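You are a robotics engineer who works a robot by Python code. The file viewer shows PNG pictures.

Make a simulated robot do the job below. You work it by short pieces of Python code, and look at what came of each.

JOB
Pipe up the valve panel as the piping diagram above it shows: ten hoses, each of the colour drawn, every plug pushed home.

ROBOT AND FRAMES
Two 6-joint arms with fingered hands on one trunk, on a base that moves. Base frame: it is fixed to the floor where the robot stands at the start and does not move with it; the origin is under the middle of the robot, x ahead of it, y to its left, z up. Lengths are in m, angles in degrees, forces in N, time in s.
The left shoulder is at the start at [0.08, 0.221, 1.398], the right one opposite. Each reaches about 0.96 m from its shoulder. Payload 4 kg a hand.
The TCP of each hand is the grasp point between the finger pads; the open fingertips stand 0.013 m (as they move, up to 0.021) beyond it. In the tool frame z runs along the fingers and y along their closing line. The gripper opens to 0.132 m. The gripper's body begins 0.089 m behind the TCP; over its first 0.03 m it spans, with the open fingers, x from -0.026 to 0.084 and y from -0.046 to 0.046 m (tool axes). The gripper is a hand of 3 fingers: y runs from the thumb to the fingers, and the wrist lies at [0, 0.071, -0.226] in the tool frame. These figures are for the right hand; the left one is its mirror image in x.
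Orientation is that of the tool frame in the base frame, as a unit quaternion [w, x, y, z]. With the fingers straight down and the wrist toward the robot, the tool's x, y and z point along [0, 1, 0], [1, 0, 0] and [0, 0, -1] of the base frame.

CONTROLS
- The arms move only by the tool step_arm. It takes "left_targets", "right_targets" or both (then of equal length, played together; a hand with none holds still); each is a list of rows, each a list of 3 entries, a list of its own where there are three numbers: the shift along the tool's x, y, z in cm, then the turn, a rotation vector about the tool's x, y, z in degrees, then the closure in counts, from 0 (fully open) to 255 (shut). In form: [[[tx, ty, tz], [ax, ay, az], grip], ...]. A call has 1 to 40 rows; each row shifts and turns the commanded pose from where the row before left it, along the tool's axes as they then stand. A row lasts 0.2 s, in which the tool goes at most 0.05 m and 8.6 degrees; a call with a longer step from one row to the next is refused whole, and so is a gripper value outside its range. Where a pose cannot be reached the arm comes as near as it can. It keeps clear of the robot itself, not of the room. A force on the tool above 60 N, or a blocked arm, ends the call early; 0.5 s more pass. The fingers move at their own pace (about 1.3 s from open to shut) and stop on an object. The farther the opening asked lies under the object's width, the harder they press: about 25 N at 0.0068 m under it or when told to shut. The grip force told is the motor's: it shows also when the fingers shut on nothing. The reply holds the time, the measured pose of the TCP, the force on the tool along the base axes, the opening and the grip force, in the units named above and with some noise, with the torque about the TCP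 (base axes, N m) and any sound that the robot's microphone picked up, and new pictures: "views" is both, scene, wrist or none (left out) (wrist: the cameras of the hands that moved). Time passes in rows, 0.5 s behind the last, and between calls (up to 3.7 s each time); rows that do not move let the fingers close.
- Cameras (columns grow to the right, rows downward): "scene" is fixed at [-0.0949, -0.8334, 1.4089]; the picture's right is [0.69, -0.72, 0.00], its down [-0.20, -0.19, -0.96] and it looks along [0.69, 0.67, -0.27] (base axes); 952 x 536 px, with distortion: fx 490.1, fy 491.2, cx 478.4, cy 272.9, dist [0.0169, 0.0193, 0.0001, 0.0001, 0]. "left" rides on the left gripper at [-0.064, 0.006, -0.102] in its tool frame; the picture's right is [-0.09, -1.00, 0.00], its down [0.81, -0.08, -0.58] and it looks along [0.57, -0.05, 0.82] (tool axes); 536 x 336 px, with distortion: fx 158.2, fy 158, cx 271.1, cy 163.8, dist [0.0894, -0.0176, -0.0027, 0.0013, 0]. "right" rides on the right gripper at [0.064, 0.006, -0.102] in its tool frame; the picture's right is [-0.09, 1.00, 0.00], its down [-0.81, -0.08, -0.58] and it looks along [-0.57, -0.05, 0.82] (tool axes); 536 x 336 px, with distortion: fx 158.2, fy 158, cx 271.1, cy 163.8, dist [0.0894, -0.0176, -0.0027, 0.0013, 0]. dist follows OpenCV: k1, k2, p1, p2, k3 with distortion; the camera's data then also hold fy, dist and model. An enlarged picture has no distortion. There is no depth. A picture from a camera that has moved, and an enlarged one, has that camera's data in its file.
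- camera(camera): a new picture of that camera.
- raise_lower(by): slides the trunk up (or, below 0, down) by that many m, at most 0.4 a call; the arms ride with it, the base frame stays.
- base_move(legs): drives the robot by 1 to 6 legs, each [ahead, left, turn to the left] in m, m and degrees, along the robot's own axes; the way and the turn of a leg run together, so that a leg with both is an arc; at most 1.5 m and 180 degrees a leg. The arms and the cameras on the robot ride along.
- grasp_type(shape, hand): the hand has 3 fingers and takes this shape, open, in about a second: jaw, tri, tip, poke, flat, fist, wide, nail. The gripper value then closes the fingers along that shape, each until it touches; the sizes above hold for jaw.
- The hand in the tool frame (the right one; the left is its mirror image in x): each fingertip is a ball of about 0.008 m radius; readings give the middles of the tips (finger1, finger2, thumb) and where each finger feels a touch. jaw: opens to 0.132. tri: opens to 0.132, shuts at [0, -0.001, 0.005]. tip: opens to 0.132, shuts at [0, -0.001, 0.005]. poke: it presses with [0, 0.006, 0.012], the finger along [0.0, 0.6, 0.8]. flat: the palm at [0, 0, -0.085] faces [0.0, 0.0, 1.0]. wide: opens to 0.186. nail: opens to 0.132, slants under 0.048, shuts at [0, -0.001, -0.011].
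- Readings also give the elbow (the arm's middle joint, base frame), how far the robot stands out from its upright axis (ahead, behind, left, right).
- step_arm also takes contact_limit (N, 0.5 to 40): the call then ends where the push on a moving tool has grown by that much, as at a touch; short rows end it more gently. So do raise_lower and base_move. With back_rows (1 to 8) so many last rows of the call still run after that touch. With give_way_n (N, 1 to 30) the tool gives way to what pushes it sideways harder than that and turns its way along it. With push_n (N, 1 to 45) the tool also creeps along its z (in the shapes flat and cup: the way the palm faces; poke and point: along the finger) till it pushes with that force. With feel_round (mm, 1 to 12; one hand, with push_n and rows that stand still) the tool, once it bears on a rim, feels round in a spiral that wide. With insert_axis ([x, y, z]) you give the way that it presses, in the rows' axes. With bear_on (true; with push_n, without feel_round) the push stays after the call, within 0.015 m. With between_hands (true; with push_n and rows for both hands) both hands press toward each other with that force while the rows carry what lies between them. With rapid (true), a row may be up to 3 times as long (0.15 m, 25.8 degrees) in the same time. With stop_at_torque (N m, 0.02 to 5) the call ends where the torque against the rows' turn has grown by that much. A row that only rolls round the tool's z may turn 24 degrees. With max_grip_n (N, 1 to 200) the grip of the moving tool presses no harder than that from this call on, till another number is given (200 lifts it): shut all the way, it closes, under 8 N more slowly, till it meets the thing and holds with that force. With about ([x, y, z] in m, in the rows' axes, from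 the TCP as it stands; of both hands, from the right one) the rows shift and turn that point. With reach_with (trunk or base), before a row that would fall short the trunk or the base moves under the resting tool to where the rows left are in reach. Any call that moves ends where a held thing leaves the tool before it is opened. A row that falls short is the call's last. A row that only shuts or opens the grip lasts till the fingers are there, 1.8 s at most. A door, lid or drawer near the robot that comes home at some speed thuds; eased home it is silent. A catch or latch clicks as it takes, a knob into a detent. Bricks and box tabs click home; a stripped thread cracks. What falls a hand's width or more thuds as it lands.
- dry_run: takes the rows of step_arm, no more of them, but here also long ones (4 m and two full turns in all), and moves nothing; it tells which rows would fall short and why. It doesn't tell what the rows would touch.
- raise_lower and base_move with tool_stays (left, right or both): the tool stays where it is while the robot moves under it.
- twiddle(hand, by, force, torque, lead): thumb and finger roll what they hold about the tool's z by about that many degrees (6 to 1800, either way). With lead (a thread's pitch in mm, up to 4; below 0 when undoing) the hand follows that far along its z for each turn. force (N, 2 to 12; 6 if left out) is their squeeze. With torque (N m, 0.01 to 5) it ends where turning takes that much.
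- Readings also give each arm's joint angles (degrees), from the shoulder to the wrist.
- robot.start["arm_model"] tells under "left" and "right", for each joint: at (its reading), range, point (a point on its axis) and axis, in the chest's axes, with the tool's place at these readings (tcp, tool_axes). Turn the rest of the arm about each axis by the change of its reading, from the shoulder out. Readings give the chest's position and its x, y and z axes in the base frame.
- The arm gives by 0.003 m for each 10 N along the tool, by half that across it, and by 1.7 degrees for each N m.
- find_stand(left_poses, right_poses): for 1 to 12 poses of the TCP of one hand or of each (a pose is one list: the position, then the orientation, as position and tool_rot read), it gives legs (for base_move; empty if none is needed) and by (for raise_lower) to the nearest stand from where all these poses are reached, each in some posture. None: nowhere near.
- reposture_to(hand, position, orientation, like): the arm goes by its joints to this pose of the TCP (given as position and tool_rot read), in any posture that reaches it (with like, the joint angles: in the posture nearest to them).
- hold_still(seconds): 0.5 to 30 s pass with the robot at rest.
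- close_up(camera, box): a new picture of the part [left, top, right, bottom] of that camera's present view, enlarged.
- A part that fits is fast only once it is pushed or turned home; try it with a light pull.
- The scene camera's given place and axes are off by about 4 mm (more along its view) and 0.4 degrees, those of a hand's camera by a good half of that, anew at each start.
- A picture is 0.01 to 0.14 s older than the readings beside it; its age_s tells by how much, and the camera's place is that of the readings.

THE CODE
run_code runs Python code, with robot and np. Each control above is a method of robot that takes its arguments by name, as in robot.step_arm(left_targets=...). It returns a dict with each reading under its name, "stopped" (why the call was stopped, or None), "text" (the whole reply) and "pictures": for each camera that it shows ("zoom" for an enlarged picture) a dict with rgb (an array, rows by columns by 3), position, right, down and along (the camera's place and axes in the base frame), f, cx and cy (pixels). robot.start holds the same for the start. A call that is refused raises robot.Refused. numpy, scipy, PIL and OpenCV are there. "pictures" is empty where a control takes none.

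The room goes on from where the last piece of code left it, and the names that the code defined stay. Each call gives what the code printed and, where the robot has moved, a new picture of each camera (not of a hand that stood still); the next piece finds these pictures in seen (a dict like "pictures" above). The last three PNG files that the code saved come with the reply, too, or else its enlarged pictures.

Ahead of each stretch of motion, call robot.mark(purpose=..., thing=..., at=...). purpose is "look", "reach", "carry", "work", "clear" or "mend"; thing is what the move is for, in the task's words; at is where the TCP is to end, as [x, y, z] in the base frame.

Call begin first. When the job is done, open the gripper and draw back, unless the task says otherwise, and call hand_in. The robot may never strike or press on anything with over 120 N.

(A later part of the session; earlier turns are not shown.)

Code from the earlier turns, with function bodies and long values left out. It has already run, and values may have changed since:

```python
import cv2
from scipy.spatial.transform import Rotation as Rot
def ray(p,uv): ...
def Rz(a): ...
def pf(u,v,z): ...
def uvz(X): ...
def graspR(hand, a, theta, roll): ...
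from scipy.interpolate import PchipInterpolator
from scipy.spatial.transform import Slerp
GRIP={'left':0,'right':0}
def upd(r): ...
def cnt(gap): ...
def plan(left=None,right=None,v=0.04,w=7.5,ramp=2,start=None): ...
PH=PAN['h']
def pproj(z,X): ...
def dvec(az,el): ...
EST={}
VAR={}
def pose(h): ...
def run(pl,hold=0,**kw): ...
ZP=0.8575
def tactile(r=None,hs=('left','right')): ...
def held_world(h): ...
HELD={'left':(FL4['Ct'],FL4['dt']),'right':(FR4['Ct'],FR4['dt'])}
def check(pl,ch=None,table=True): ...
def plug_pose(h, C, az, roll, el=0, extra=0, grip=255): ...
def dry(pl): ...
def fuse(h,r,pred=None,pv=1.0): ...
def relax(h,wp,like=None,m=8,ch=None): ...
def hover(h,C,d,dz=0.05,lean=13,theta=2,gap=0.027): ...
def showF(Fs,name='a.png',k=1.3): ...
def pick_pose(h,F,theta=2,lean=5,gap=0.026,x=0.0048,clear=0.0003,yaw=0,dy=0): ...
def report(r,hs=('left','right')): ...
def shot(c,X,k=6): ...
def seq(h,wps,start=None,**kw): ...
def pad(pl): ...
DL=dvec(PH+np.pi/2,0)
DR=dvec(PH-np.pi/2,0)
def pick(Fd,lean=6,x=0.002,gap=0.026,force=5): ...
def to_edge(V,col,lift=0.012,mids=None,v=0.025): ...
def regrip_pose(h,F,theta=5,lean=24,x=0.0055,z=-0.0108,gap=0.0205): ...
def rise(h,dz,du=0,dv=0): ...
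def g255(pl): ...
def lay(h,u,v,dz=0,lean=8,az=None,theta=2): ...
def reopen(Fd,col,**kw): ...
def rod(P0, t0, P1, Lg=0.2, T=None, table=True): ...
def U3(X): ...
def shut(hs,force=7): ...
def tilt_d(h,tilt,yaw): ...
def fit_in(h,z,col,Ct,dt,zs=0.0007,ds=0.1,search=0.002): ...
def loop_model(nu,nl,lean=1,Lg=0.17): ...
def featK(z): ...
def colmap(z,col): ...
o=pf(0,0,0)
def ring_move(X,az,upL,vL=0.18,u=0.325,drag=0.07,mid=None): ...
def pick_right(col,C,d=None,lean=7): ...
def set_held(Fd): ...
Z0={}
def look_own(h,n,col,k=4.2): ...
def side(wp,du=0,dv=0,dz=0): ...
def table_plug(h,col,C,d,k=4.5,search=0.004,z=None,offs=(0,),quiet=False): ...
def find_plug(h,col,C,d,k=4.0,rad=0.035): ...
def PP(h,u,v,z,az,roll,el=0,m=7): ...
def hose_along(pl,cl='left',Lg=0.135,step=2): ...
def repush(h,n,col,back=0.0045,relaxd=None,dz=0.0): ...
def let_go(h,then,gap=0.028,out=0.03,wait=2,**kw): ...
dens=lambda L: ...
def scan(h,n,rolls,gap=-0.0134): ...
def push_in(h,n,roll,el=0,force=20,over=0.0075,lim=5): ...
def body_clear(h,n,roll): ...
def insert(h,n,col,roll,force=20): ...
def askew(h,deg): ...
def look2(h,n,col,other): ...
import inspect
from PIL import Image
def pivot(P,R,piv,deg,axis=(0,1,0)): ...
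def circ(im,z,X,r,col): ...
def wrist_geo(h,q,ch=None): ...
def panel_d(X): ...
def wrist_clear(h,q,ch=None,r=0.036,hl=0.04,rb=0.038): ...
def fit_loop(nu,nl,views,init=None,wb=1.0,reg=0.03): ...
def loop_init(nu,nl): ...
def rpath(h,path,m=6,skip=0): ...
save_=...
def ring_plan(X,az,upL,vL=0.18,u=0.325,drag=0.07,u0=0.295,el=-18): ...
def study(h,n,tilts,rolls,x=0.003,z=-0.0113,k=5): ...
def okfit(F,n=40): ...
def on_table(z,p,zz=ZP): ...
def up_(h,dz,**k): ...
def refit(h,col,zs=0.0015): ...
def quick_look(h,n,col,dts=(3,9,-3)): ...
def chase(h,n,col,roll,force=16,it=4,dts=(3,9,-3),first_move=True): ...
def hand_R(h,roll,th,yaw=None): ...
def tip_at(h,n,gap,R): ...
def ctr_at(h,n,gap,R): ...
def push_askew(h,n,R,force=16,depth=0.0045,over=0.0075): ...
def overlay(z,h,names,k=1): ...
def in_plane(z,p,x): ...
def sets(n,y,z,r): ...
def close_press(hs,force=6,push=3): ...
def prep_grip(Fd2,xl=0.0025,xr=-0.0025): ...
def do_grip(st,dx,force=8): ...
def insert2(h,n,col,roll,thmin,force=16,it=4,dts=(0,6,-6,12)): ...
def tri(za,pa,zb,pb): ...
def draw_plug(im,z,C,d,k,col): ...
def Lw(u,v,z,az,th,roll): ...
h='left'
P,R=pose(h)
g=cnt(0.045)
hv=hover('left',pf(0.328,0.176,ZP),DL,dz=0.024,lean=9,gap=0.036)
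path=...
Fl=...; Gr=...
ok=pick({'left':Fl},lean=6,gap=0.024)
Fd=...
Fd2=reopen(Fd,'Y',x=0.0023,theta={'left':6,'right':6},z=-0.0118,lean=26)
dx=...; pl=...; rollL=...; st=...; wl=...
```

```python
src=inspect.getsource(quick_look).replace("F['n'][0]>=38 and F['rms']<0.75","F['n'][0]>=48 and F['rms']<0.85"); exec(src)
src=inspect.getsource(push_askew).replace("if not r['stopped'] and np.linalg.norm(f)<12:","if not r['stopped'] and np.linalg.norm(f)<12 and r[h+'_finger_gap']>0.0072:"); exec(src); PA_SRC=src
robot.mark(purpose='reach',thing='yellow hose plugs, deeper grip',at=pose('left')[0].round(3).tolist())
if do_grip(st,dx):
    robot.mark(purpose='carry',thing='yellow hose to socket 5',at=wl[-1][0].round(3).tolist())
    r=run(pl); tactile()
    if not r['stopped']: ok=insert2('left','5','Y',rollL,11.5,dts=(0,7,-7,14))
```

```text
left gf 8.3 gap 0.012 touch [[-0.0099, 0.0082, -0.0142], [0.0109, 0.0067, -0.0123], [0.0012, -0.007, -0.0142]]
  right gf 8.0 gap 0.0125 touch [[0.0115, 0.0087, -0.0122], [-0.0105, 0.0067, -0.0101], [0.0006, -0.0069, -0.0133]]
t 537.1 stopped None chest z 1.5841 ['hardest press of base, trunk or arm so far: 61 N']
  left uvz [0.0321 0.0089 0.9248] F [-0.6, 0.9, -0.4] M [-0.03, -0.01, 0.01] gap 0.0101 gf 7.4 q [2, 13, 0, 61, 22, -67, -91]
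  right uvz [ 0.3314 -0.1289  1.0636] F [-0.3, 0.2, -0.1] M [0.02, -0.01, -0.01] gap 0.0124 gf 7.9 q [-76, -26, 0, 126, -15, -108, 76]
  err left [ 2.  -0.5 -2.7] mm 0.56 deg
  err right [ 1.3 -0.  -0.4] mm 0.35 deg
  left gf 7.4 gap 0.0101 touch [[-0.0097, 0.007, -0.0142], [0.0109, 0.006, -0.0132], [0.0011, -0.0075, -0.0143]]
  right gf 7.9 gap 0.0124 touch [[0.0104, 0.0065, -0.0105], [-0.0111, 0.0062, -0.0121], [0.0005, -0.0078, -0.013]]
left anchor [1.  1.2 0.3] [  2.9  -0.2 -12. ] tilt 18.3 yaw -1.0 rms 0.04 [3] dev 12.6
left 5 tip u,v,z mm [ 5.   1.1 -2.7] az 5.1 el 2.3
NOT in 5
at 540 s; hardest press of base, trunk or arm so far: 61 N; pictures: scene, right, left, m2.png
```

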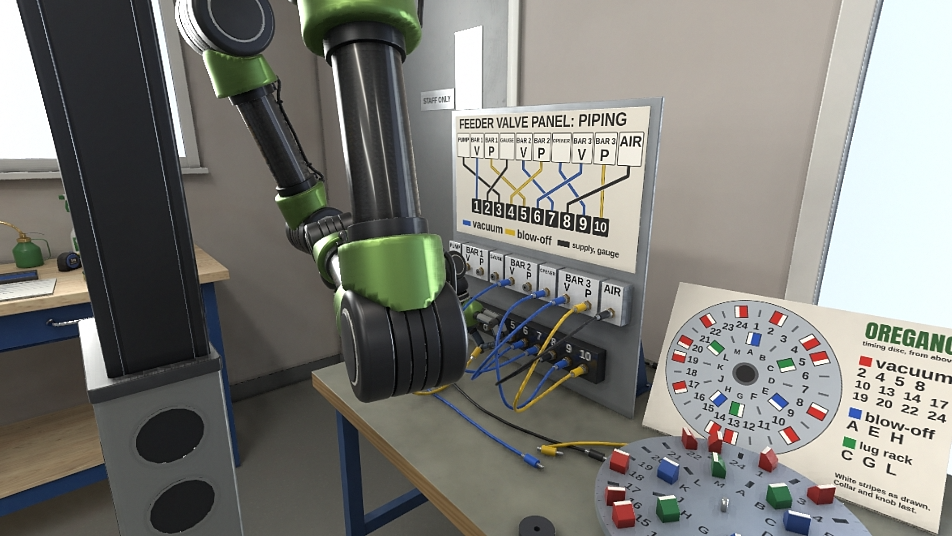

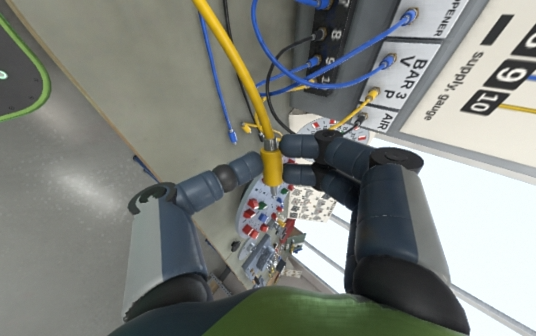

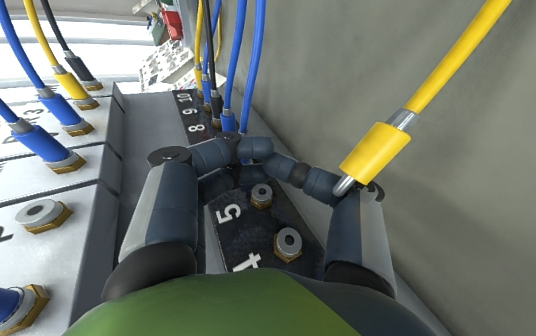

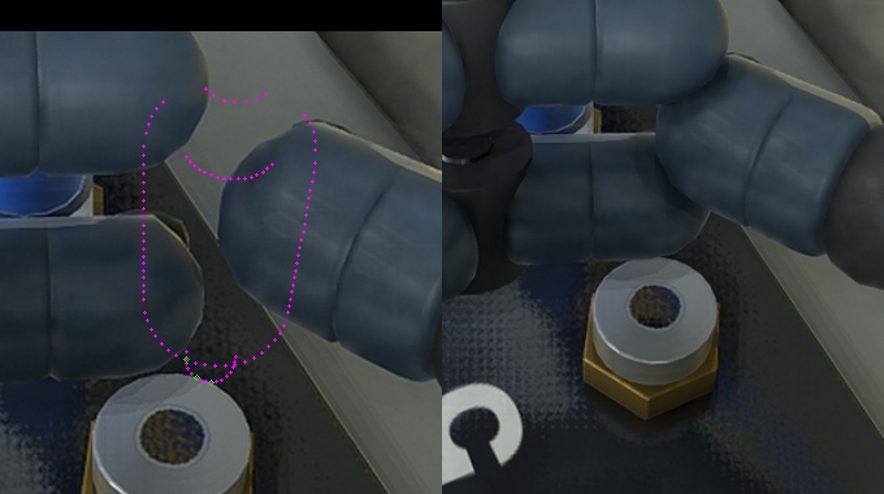

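```python
r=upd(robot.hold_still(seconds=0.5)); tactile()
zs=shot('scene',pf(0.17,0.02,0.92),4.5); save_(zs,'m1.png',1)
zl=robot.camera(camera='left')['pictures']['left']; zr=robot.camera(camera='right')['pictures']['right']
zl=shot('left',pf(0.1,0.03,0.9),1.0); save_(zl,'m2.png',2); Gr=refit('right','Y',zs=0.0006); showF([Gr],'m3.png')
```

```text
left gf 8.1 gap 0.0001 touch None
  right gf 6.7 gap 0.0113 touch [[0.0096, 0.007, -0.0119], [-0.0103, 0.0059, -0.0119], [0.0008, -0.0067, -0.0121]]
right [ -5.    0.2 -11.5] tilt -13.3 yaw -1.2 rms 0.35 [62]
at 548 s; hardest press of base, trunk or arm so far: 61 N; pictures: scene, m1.png, m2.png, m3.png
```

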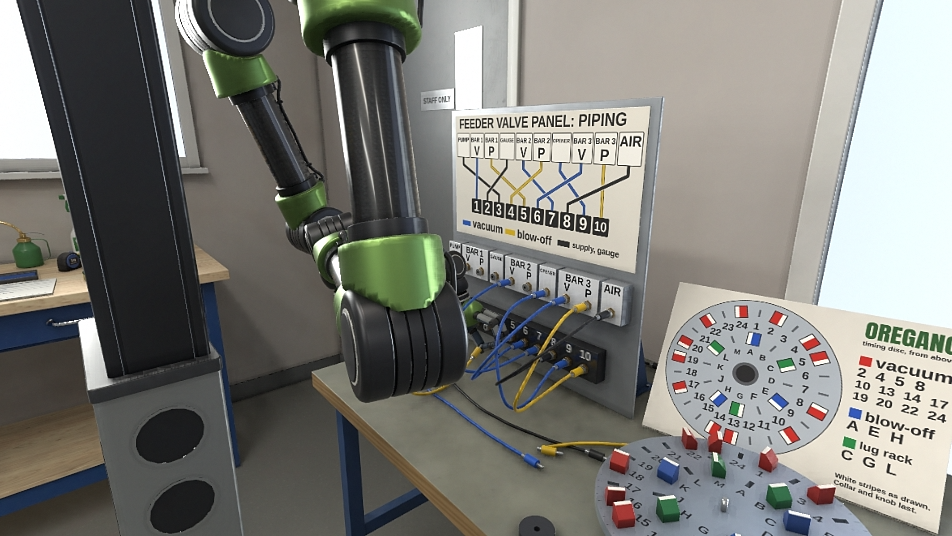

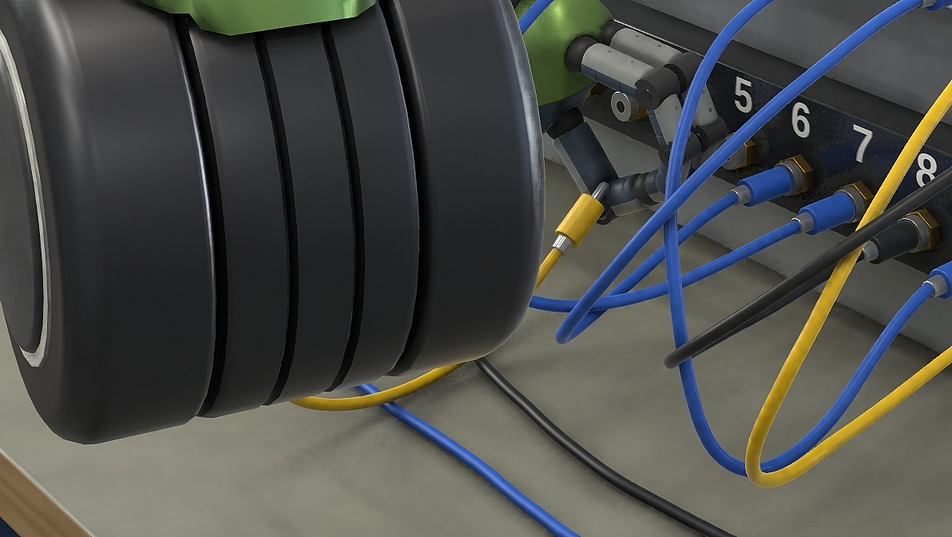

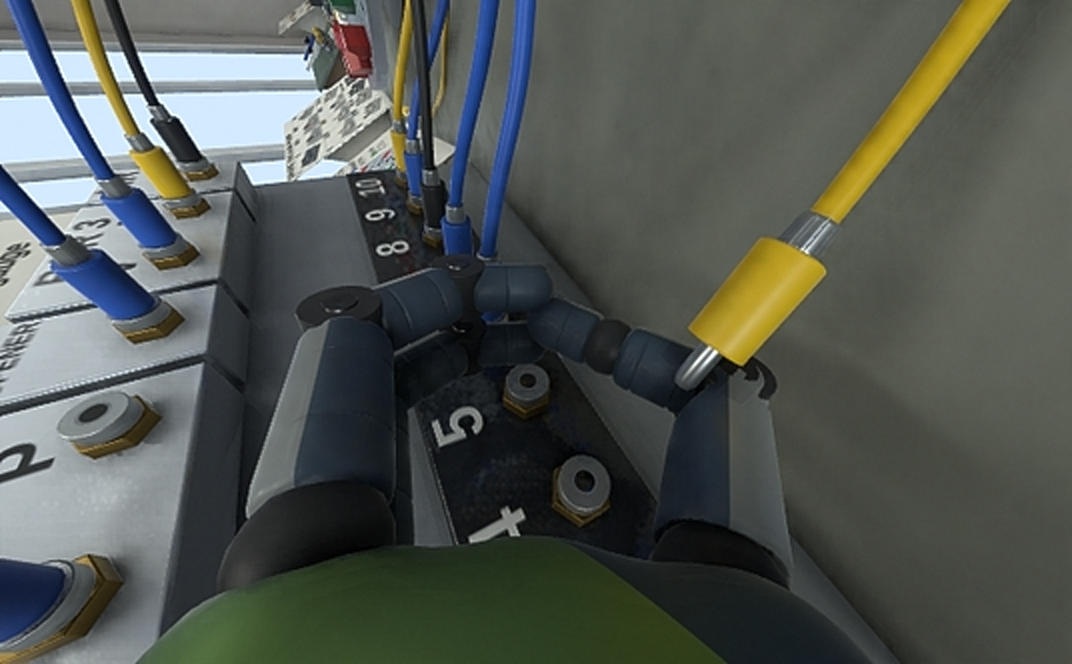

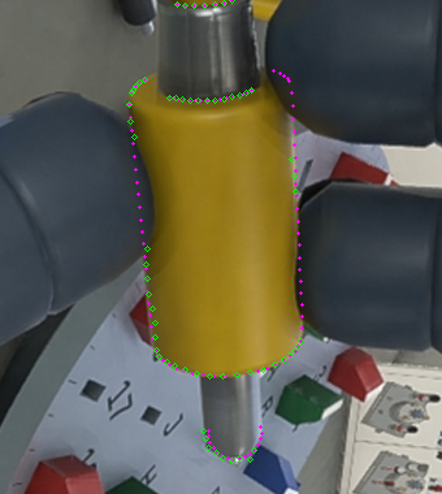

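```python
def ringL(X,az,lean,gap,el=0,z=-0.032):
    R=graspR('left',dvec(PH+np.radians(az),np.radians(el)),0,lean); return (np.array(X)-R@[0,0,z],R,cnt(gap))
dR=dvec(PH+np.radians(-108),0); eR=pick_pose('right',dict(C=pf(0.315,-0.295,ZP),d=dR),theta=1,lean=4,gap=0.012,x=0.004,clear=0.0012); eR=(eR[0],eR[1],255)
P,R=pose('left'); waitL=relax('left',ringL(pf(0.28,0.05,1.03),62,26,0.055,el=-10),m=6)
wl=[(pf(0.04,0.075,0.935),R,cnt(0.01)),relax('left',(pf(0.14,0.14,0.98),Slerp([0,1],Rot.from_matrix([R,waitL[1]]))(0.5).as_matrix(),cnt(0.035))),waitL]
wr=[PP('right',0.34,-0.17,1.02,-100,36,38),PP('right',0.33,-0.25,0.93,-105,20,27),(eR[0]+[0,0,0.012],eR[1],255)]
pl=plan(left=wl,right=wr,v=0.028,w=7); pl['right']=rpath('right',g255(pl)['right'],m=3)+[(eR[0]+[0,0,0.004],eR[1],255),eR]; pl=pad(pl); check(pl)
if dry(pl):
    robot.mark(purpose='mend',thing='yellow hose set down for a new grip',at=eR[0].round(3).tolist())
    r=run(pl); tactile(hs=['right']); G=table_plug('right','Y',pf(0.315,-0.295,ZP),dR,search=0.004); showF([G],'m2.png'); zs=shot('scene',pf(0.17,-0.05,0.9),3); save_(zs,'m3.png',1)
```

```text
left rows 18 min margin 8 at 15 jump 10 end q [ -14.  -24.    0.  121.    6. -107.  -14.] clear [(13.7, 's5', 'ftip', 0), (20.9, 'sB1V', 'wrist', 1), (21.1, 's4', 'ftip', 3), (21.9, 'loopB3V', 'rtip', 0)]
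right rows 18 min margin 4 at 15 jump 7 end q [   3.  -14.    0.   88.    8. -109.   16.] clear [(3.2, 'table', 'ttip', 18), (68.4, 'loopAIR', 'wrist', 18), (68.4, 'loopB3P', 'rk', 9), (69.4, 'disc', 'fk', 16)]
hands apart 0.234
t 553.3 stopped None chest z 1.5842 ['hardest press of base, trunk or arm so far: 61 N']
  left uvz [0.2723 0.0385 1.0016] F [-0.2, 0.4, 0.3] M [0.02, -0.02, -0.01] gap 0.0545 gf 0.1 q [-14, -25, 0, 122, 7, -106, -14]
  right uvz [ 0.3124 -0.2921  0.8505] F [-1.0, -0.2, -0.4] M [0.03, -0.01, -0.01] gap 0.01 gf 5.8 q [3, -15, 0, 89, 8, -109, 16]
  err left [-2.3 -0.3 -0.1] mm 0.28 deg
  err right [ 0.6 -0.6  0.2] mm 0.45 deg
  right gf 5.8 gap 0.01 touch [[0.009, 0.0071, -0.009], [-0.0104, 0.0067, -0.0123], [-0.0008, -0.0065, -0.0114]]
right table plug [ 0.3141 -0.2967  0.8575] az -113.8 moved [ 0.7 -1.8  0. ] tool [-5.1  0.3 -6.9] [27] rms 0.95
at 554 s; hardest press of base, trunk or arm so far: 61 N; pictures: scene, right, left, m2.png, m3.png
```

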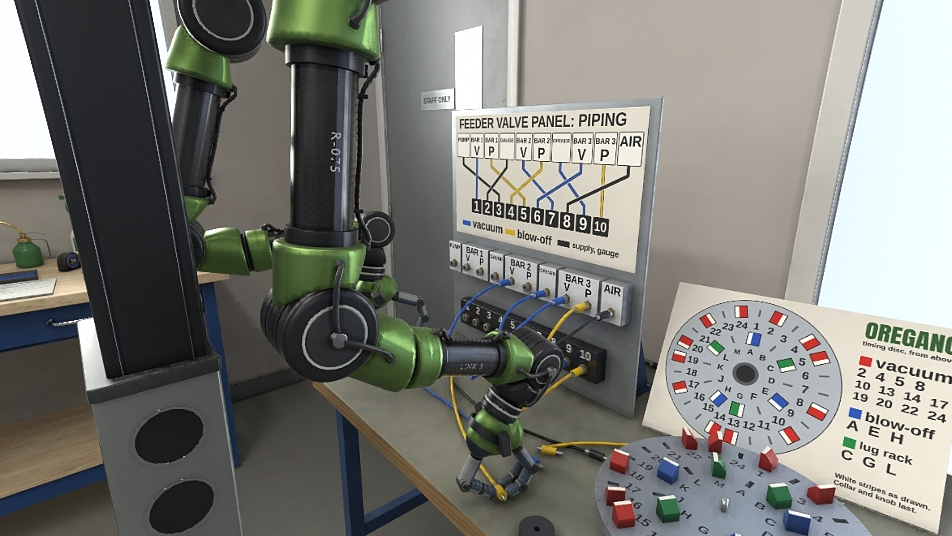

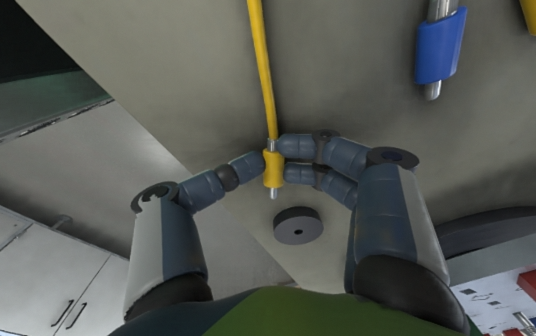

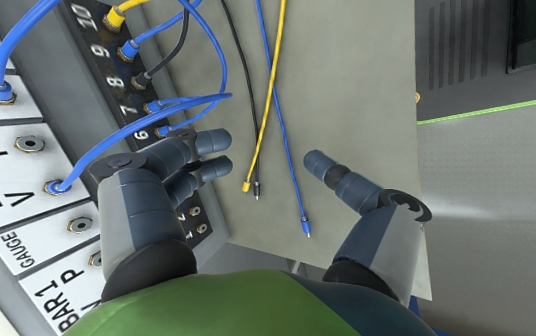

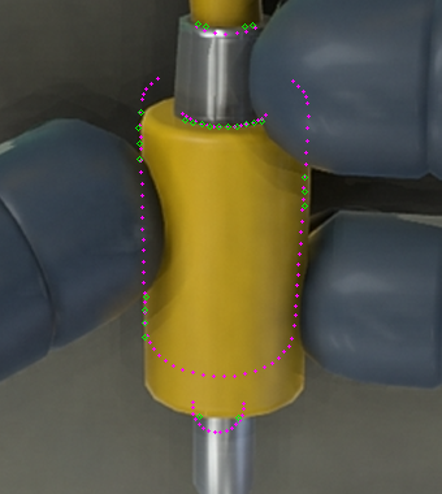

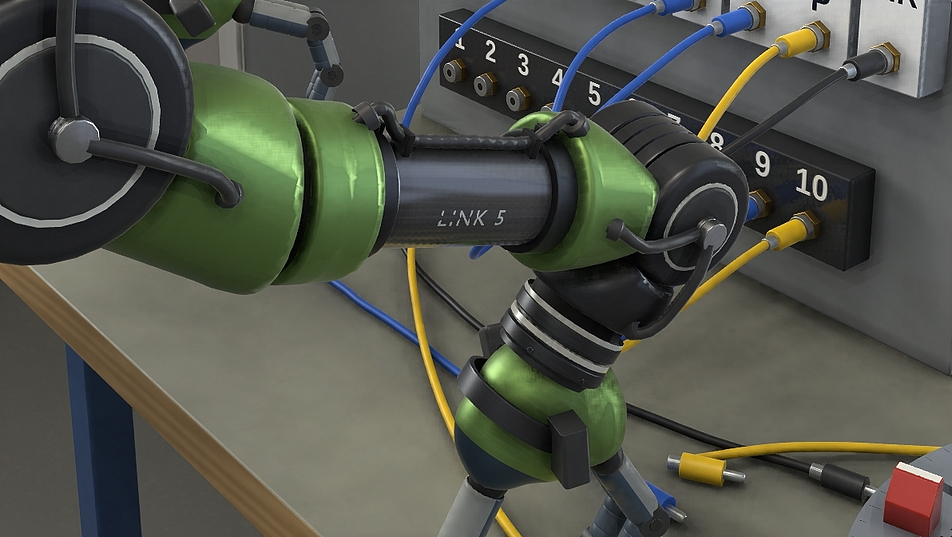

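```python
zl=shot('left',pf(0.10,0.14,ZP),5); save_(zl,'m3.png',2)
Fy=find_plug('left','Y',pf(0.095,0.135,ZP),dvec(PH+np.radians(65),0),k=6,rad=0.04); Fk=find_plug('left','K',pf(0.111,0.151,ZP),dvec(PH+np.radians(77),0),k=6); showF([Fy,Fk],'m2.png')
```

```text
left table plug [0.0908 0.1309 0.8575] az 53.9 moved [-3.3 -3.2 -0. ] tool [187.4  37.8 160.3] [89] rms 0.23
left table plug [0.1176 0.1414 0.8575] az 70.5 moved [ 1.6  1.1 -0. ] tool [183.9  13.2 145.8] [88] rms 0.58
at 554 s; hardest press of base, trunk or arm so far: 61 N; pictures: m3.png, m2.png
```

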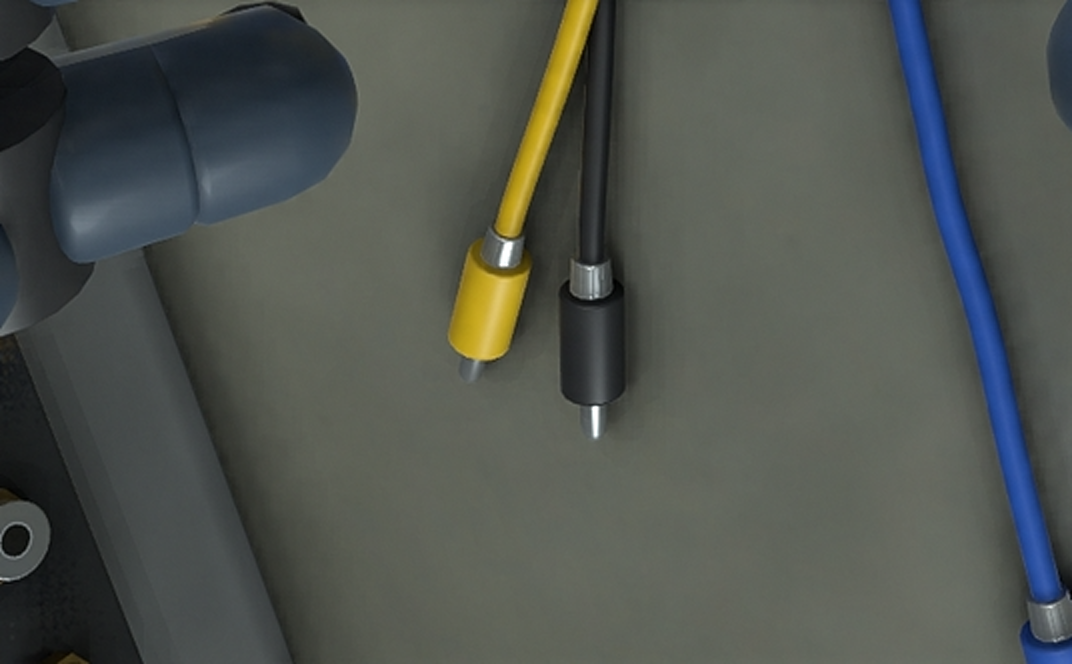

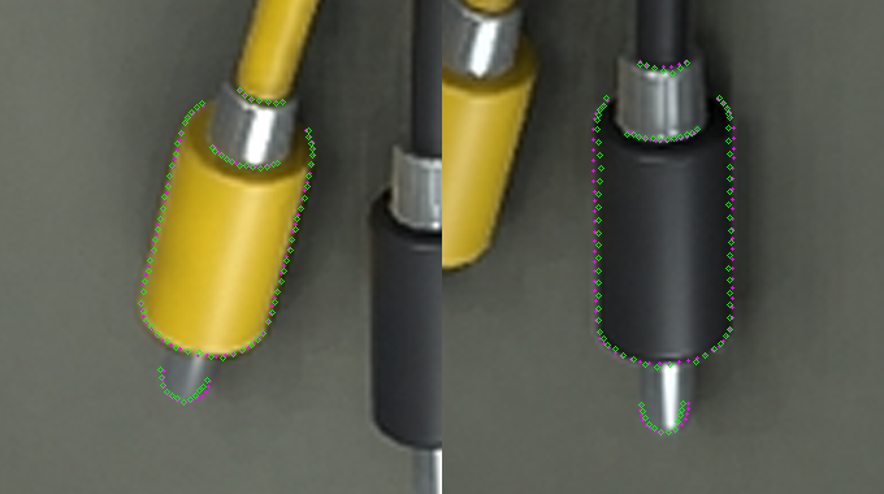

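```python
h='right'; P,R=pose(h); Cg=P+R@np.array([-0.0058,0,0]); Cg[2]=ZP
e=pick_pose(h,dict(C=Cg,d=dvec(PH+np.radians(-110),0)),theta=1,lean=1.5,gap=0.022,x=0.003,clear=0.0008)
path=[(P,R,255),(P,R,e[2]),((P+e[0])/2,e[1],e[2]),e]; check({h:path})
if dry({h:path}):
    robot.mark(purpose='mend',thing='yellow hose, right plug taken anew',at=e[0].round(3).tolist())
    run({h:path}); G=table_plug(h,'Y',Cg,dvec(PH+np.radians(-110),0),search=0.003,offs=(0,-0.003,0.003)); showF([G],'m2.png')
```

```text
right rows 3 min margin 4 at 2 jump 2 end q [   5.  -12.    0.   86.    9. -111.   16.] clear [(2.5, 'table', 'rtip', 3), (63.6, 'disc', 'fk', 3), (65.3, 'loopAIR', 'wrist', 2), (65.3, 'loopB3P', 'cam', 2)]
hands apart 0.237
t 555.3 stopped None chest z 1.5841 ['hardest press of base, trunk or arm so far: 61 N']
  right uvz [ 0.3126 -0.2948  0.8497] F [0.2, -0.2, 0.5] M [-0.03, 0.01, 0.03] gap 0.0218 gf 0.2 q [4, -13, 0, 87, 10, -111, 16]
  err right [0.2 0.2 0.4] mm 0.26 deg
right table plug [ 0.3151 -0.298   0.8575] az -109.6 moved [-0.9 -0.4 -0. ] tool [-4.  -1.  -7.7] [89] rms 0.43
at 555 s; hardest press of base, trunk or arm so far: 61 N; pictures: scene, right, m2.png
```

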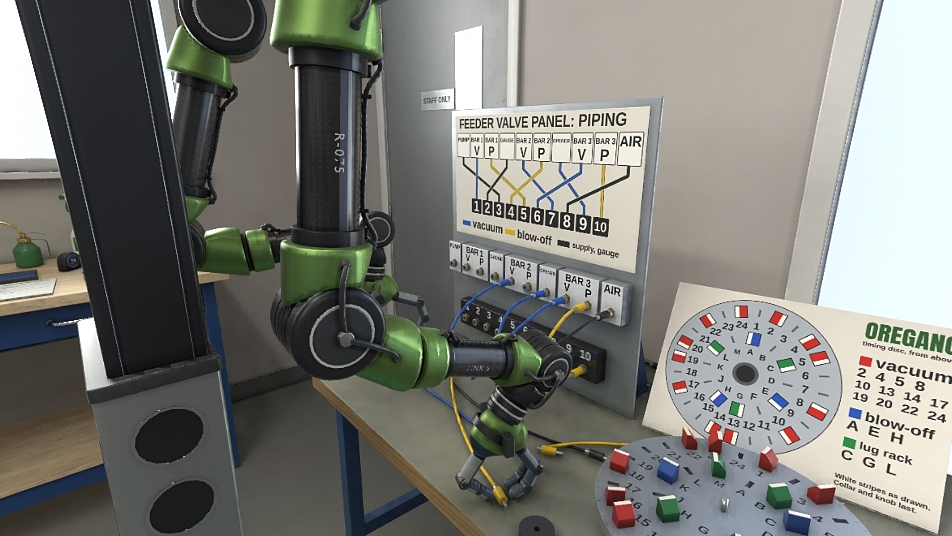

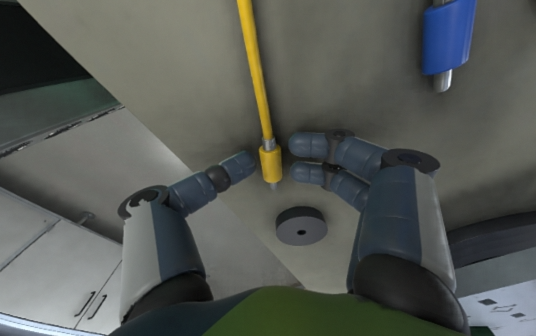

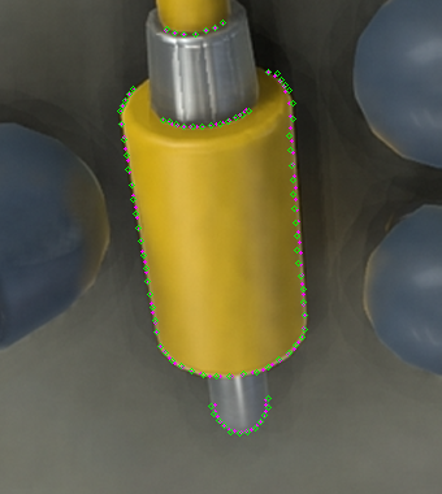

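```python
def close_press(Gs,xs,force=6,push=3.5):
    hs=list(Gs); sh={h:np.r_[Gs[h]['Ct'][0]-xs[h],Gs[h]['Ct'][1],0] for h in hs}
    r=upd(robot.step_arm(**{h+'_targets':[[(sh[h]*100).round(3).tolist(),[0,0,0],GRIP[h]],[[0,0,0],[0,0,0],GRIP[h]],[[0,0,0],[0,0,0],GRIP[h]]]+[[[0,0,0],[0,0,0],255]]*2 for h in hs},push_n=push,max_grip_n=force))
    for h in hs:
        GRIP[h]=255; fuse(h,r,EST[h][0]+EST[h][1]@sh[h]-[0,0,0.0008],VAR[h]+0.0006**2); HELD[h]=(np.array([xs[h],0,-0.0085]),tilt_d(h,1,0)); Z0[h]=-0.0085
    report(r,hs); tactile(hs=hs); print([r[h+'_fingertips'] for h in hs]); return all(0.008<r[h+'_finger_gap']<0.013 and r[h+'_touch'] is not None and all(t is not None for t in r[h+'_touch']) for h in hs)
ok=close_press({'right':G},{'right':-0.0027}); G3=refit('right','Y'); showF([G3],'m3.png')
upR=plug_pose('right',pf(0.372,-0.305,0.985),-113,35,el=26)
wr=[PP('right',0.317,-0.299,0.88,-110,7,11,m=4),PP('right',0.335,-0.302,0.925,-111,18,22,m=5),upR]
hv=ringL(pf(0.305,-0.10,1.0),60,24,0.055,el=-12)
pR=rpath('right',seq('right',wr,v=0.022),m=3); pL=seq('left',[hv],v=0.02,w=4); pl=pad({'right':pR,'left':pL}); check(pl,table=False)
if ok and dry(pl):
    robot.mark(purpose='mend',thing='yellow hose lifted for the ring',at=upR[0].round(3).tolist())
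    r=run(pl); tactile(hs=['right'])
    za=shot('left',pf(0.26,-0.12,0.9),1.0); zb=shot('scene',pf(0.24,-0.12,0.92),3.0); save_(za,'m1.png'); save_(zb,'m2.png',1)
    if not r['stopped']: G=refit('right','Y')
```

```text
t 557.4 stopped None chest z 1.5841 ['left_mean force: [-0.33, -0.08, -0.1]', 'right_mean force: [-0.49, 0.1, 2.32]', 'hardest press of base, trunk or arm so far: 61 N']
  right uvz [ 0.3139 -0.2949  0.8483] F [0.0, 0.2, 0.4] M [0.03, 0.03, 0.02] gap 0.0113 gf 5.3 q [5, -13, 0, 87, 9, -111, 16]
  right gf 5.3 gap 0.0113 touch [[0.0101, 0.0069, -0.0109], [-0.0111, 0.0067, -0.0108], [0.0015, -0.0081, -0.01]]
[[[0.0116, 0.0134, -0.0114], [-0.0121, 0.0128, -0.0109], [0.0001, -0.0136, -0.0127]]]
right [-3.3  0.3 -8.8] tilt 0.1 yaw -0.3 rms 0.37 [62]
right rows 10 min margin 4 at 0 jump 7 end q [ -39.  -33.    0.  118.   -8. -110.   62.] clear [(62.7, 'loopAIR', 'wrist', 2), (63.8, 'disc', 'fk', 0), (65.8, 'loopB3P', 'wrist', 2), (105.3, 'loopOPEN', 'cam', 2)]
left rows 10 min margin 7 at 3 jump 4 end q [ -42.  -11.    0.  107.   15. -108.   14.] clear [(40.8, 'loopB2V', 'fdj', 4), (60.9, 'loopB3V', 'fdj', 9), (71.0, 'loopOPEN', 'fk', 10), (79.5, 'loopAIR', 'fdj', 10)]
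hands apart 0.045
t 559.9 stopped None chest z 1.5841 ['hardest press of base, trunk or arm so far: 61 N']
  right uvz [ 0.3676 -0.3085  0.9765] F [0.5, 0.5, -0.9] M [0.01, 0.01, -0.03] gap 0.0109 gf 5.9 q [-40, -34, 0, 118, -8, -110, 63]
  left uvz [ 0.2975 -0.1116  0.9714] F [-0.3, 0.1, 0.2] M [0.01, 0.0, 0.02] gap 0.0545 gf 0.1 q [-43, -12, 0, 107, 15, -108, 14]
  err right [-0.  -1.4 -0.4] mm 0.43 deg
  err left [-0.7  0.3 -0. ] mm 0.35 deg
  right gf 5.9 gap 0.0109 touch [[0.0101, 0.0076, -0.0114], [-0.0113, 0.0068, -0.0111], [-0.0003, -0.007, -0.012]]
right [-3.3  0.4 -8.4] tilt -0.5 yaw -0.6 rms 0.27 [61]
at 560 s; hardest press of base, trunk or arm so far: 61 N; pictures: scene, right, left, m3.png, m1.png, m2.png
```

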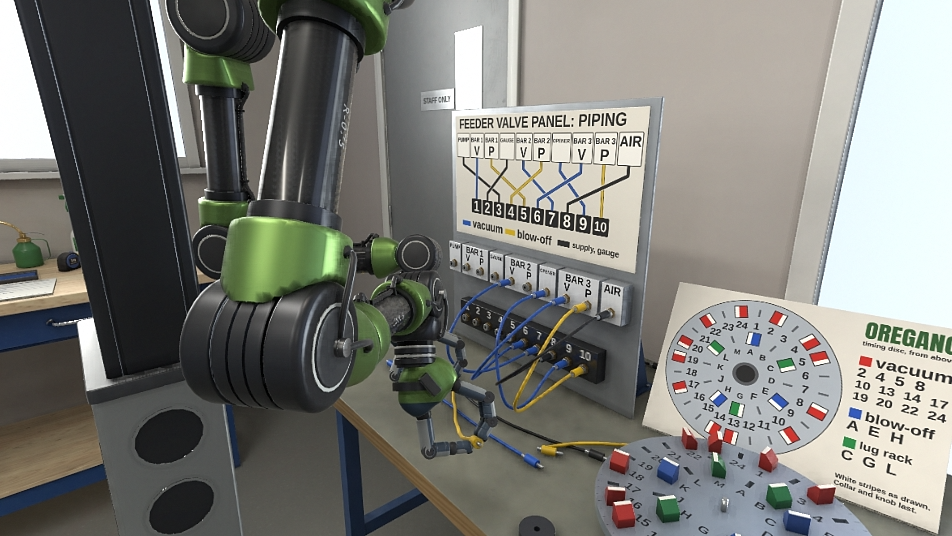

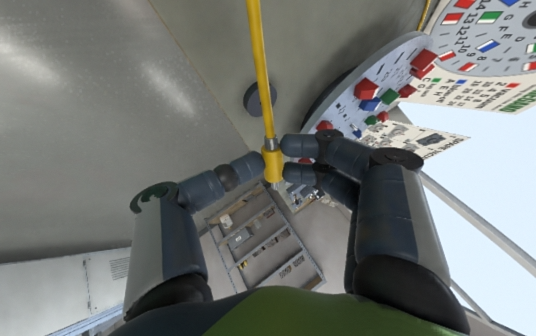

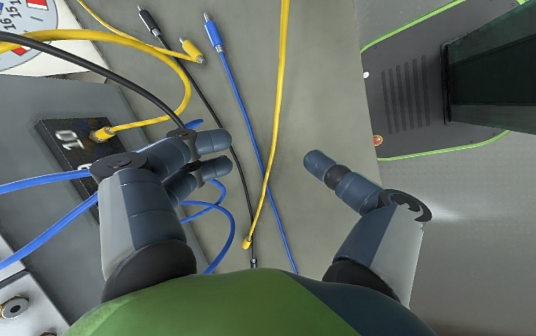

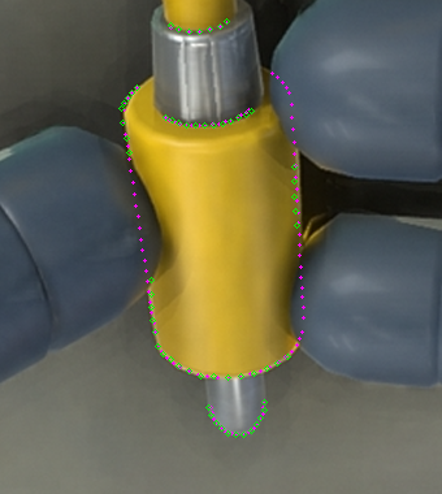

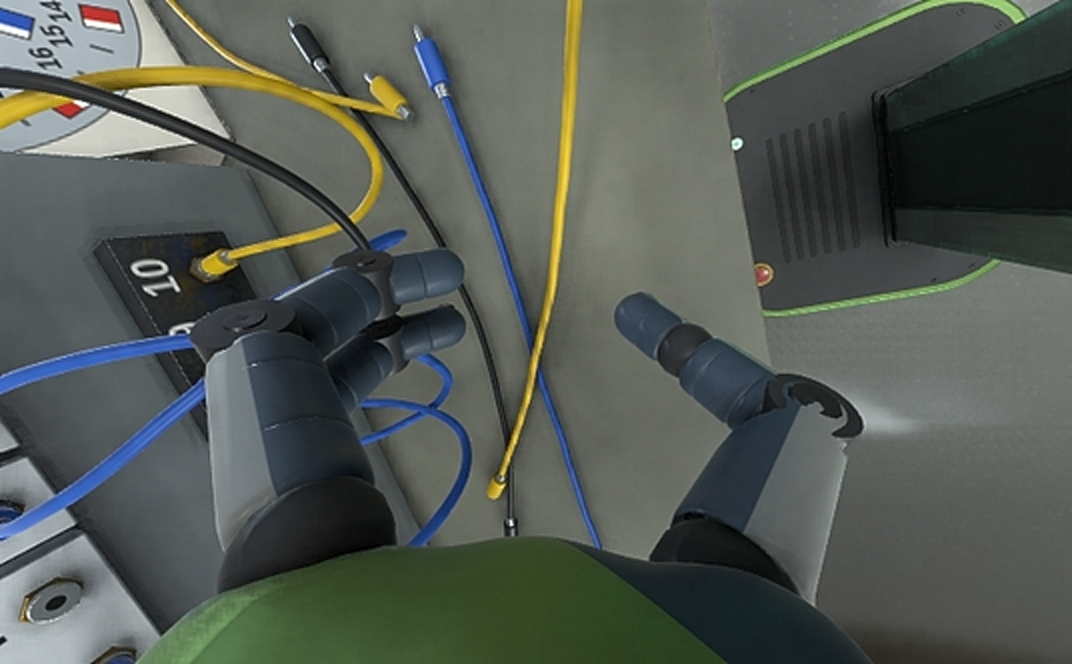

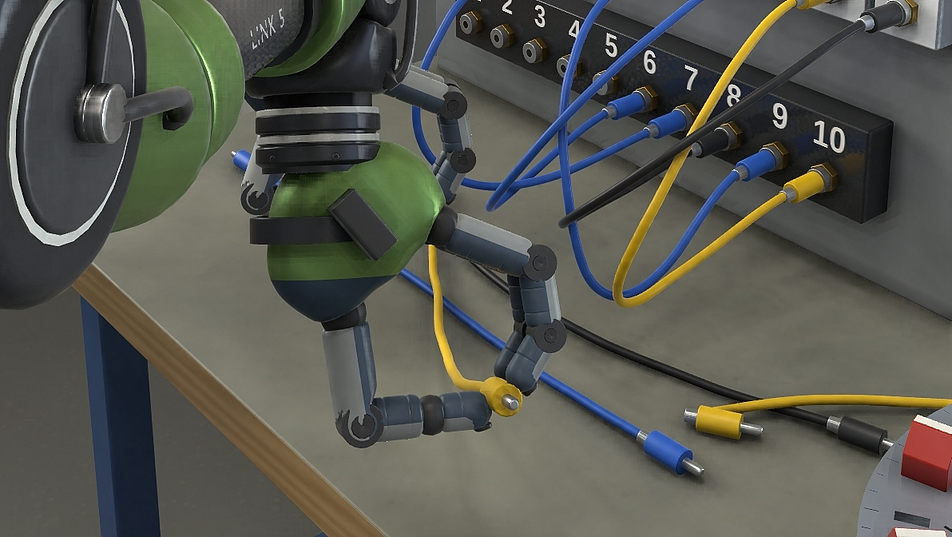

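```python
from scipy.optimize import brentq
Cp=held_world('right')[0]; prof=lambda s:np.interp(s,[0,0.06,0.12,0.137,0.161,0.192,0.229,0.28,0.33],[0.984,0.952,0.916,0.906,0.895,0.884,0.873,0.863,0.857])
Xs=[]
for p in [(574,5),(571,80),(565,160),(557,240),(548,300),(535,365),(520,425),(503,472)]:
    o_,v=ray(za,np.array(p)/2); f=lambda t:(o_+v*t)[2]-prof(np.linalg.norm((o_+v*t-Cp)[:2])); t=brentq(f,0.05,0.6); Xs.append(o_+v*t); print(uvz(Xs[-1]),round(np.linalg.norm((Xs[-1]-Cp)[:2]),3))
Xs=np.array(Xs); im=zb['rgb'].copy()
for p in pproj(zb,Xs): cv2.circle(im,(int(p[0]),int(p[1])),3,(255,0,0),-1)
Image.fromarray(im).save('m2.png')
def ringL_plan(X,az,vR=-0.24,u=0.322,drag=0.068,u0=0.30,el=-16,zr=-0.026):
    at=ringL(X,az,22,0.052,el=el,z=zr); Pr=pose('right')+(255,)
    pl=plan(left=[at],v=0.022,ramp=1); pl['left'].append((at[0],at[1],255)); pl['right']=[Pr]*len(pl['left']); check(pl); pl.pop('right')
    g0=GRIP['left']; GRIP['left']=255
    wl=[ringL(pf(u0,vR+0.19,0.94),az+12,28,0,el=-8,z=-0.022),ringL(pf(0.31,vR+0.28,0.96),82,32,0,z=-0.022),ringL(pf(u,vR+0.375,0.93),90,23,0,z=-0.022),lay('left',u+0.002,vR+0.39,0.004,lean=11)]
    wr=[plug_pose('right',pf(0.355,vR-0.055,0.975),-104,33,el=21),plug_pose('right',pf(0.34,vR-0.04,0.945),-97,26,el=14),plug_pose('right',pf(0.328,vR-0.012,0.90),-91,17,el=7),lay('right',0.322,vR,0.002,lean=10)]
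    p2=plan(left=wl,right=wr,v=0.027,start={'right':Pr[:2],'left':at[:2]}); GRIP['left']=g0
    P,R=wl[-1][:2]; R2=graspR('left',DL,2,13)
    p2['left']+=[(P+pf(-0.003,0,0.002)-o,R,cnt(0.048)),(P+pf(-0.005,0,0.012)-o,R,cnt(0.072)),(P+pf(-0.006,0,0.02)-o,R,cnt(0.08)),(P+pf(-0.006,0,0.022)-o,R,cnt(0.08)),(P+pf(-0.008,0.003,0.035)-o,R2,cnt(0.08))]; p2=pad(p2)
    P,R=wr[-1][:2]; PR=P+pf(0,-drag,0)-o; p2['right']+=[(P+(PR-P)*t,R,255) for t in(0.15,0.38,0.62,0.85,1.0)]; p2=pad(p2); check(p2)
    return pl,p2,at,wl
Xd=PchipInterpolator(np.arange(len(Xs)),Xs)(np.linspace(0,len(Xs)-1,200)); i=np.argmin(np.abs(Xd[:,2]-0.891)); X=Xd[i]; dd=Rz(PH).T@(Xd[i+8]-Xd[max(0,i-8)]); az=np.degrees(np.arctan2(dd[1],dd[0])); print(uvz(X),az)
HELD['left']=(np.array([0.002,0,-0.008]),tilt_d('left',1,0))
pl,p2,at,wl=ringL_plan(X,az); print(dry(pl))
```

```text
[ 0.3276 -0.2131  0.9259] 0.103
[ 0.3162 -0.1952  0.9133] 0.125
[ 0.2987 -0.1689  0.8973] 0.156
[ 0.275  -0.1312  0.8815] 0.2
[ 0.2506 -0.0937  0.8698] 0.245
[ 0.2164 -0.0423  0.8598] 0.307
[0.1786 0.0142 0.857 ] 0.375
[0.1384 0.0663 0.857 ] 0.44
[ 0.29   -0.1551  0.8909] 58.002440975857006
left rows 8 min margin 7 at 0 jump 5 end q [-44.  -1.   0.  78.  19. -92.   8.] clear [(15.2, 'table', 'ttip', 7), (35.1, 'loopAIR', 'fk', 5), (38.9, 'loopOPEN', 'fk', 6), (43.7, 'loopB3V', 'fk', 3)]
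right rows 8 min margin 5 at 0 jump 2 end q [ -38.  -33.    0.  118.   -8. -110.   61.] clear [(98.5, 'disc', 'ftip', 0), (120.1, 'table', 'ttip', 0), (140.5, 'loopB3P', 'rk', 0), (146.0, 'loopAIR', 'rk', 0)]
hands apart 0.018
left rows 27 min margin 8 at 20 jump 30 end q [  -2.  -22.    0.  102.   -1. -107.    3.] clear [(6.9, 'table', 'ttip', 17), (36.7, 'loopB3V', 'fk', 3), (38.6, 'loopB2V', 'fk', 7), (38.7, 'loopOPEN', 'fk', 1)]
right rows 27 min margin 5 at 0 jump 5 end q [   1.  -19.    0.   93.   -2. -104.   -0.] clear [(4.9, 'table', 'ttip', 17), (65.8, 'loopB3P', 'rk', 16), (69.5, 'loopAIR', 'wrist', 17), (72.6, 'disc', 'fk', 27)]
hands apart 0.031
True
at 560 s; hardest press of base, trunk or arm so far: 61 N; pictures: scene, m2.png
```

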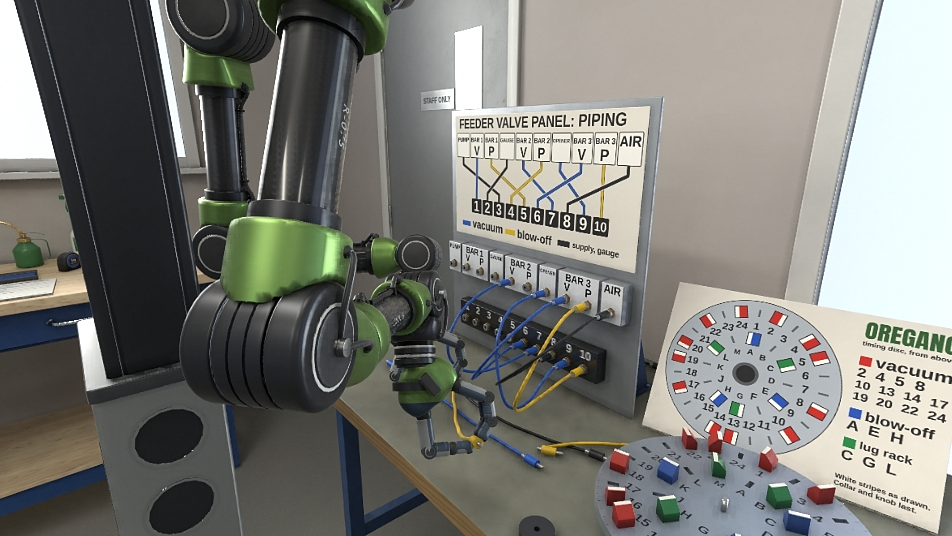

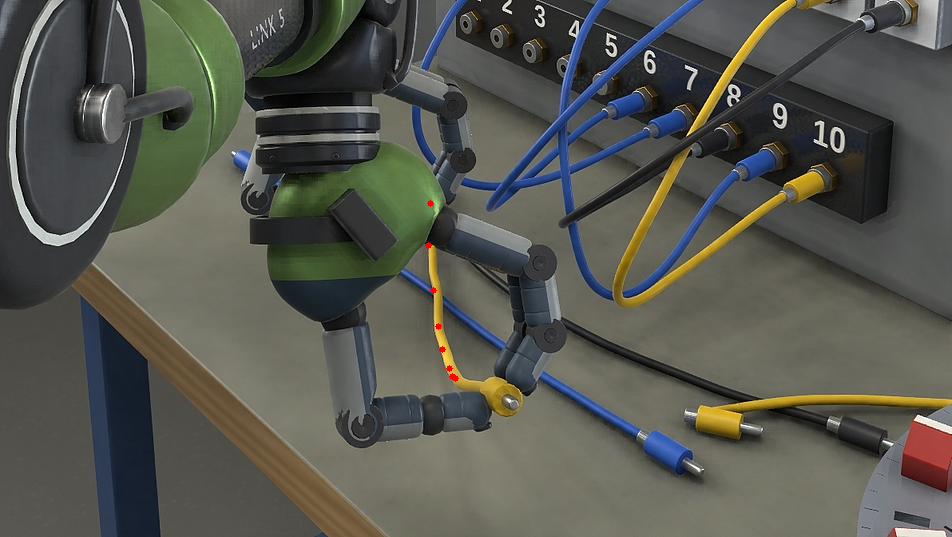

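```python
robot.mark(purpose='mend',thing='yellow hose, to lead its far end',at=at[0].round(3).tolist()); r=run(pl)
if not r['stopped'] and dry(p2):
    robot.mark(purpose='mend',thing='yellow hose, far end to the front',at=wl[-1][0].round(3).tolist()); r=run(p2); tactile(hs=['right'])
    if not r['stopped']:
        Fl=find_plug('left','Y',pf(0.32,0.18,ZP),DL,rad=0.045); G=refit('right','Y'); showF([Fl,G],'m2.png')
```

```text
t 564.3 stopped None chest z 1.583 ['hardest press of base, trunk or arm so far: 61 N']
  left uvz [ 0.2857 -0.1664  0.8672] F [0.2, 0.2, 0.3] M [0.01, -0.01, -0.03] gap 0.0 gf 8.2 q [-45, -1, 0, 78, 19, -92, 8]
  err left [-0.5 -0.5 -0.5] mm 0.26 deg
t 570.3 stopped None chest z 1.5829 ['hardest press of base, trunk or arm so far: 61 N']
  left uvz [0.3144 0.1513 0.8888] F [-0.3, -0.7, -0.3] M [0.03, 0.01, 0.0] gap 0.0798 gf 0.0 q [-2, -22, 0, 102, -1, -107, 2]
  right uvz [ 0.3221 -0.3055  0.8528] F [0.9, -0.6, -1.1] M [-0.02, -0.01, 0.02] gap 0.0105 gf 6.1 q [1, -20, 0, 94, -2, -104, 0]
  err left [ 0.2  0.1 -2.1] mm 0.49 deg
  err right [-1.5 -0.4 -0.8] mm 0.34 deg
  right gf 6.1 gap 0.0105 touch [[0.01, 0.0075, -0.0107], [-0.0105, 0.0074, -0.01], [0.0001, -0.0059, -0.0122]]
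left table plug [0.3229 0.179  0.8574] az 113.6 moved [ 0.7 -3.  -0.1] tool [ 26.7 -15.3  29.6] [89] rms 0.40
right [-2.   0.7 -9.4] tilt 5.6 yaw -2.2 rms 0.34 [57]
at 570 s; hardest press of base, trunk or arm so far: 61 N; pictures: scene, right, left, m2.png
```

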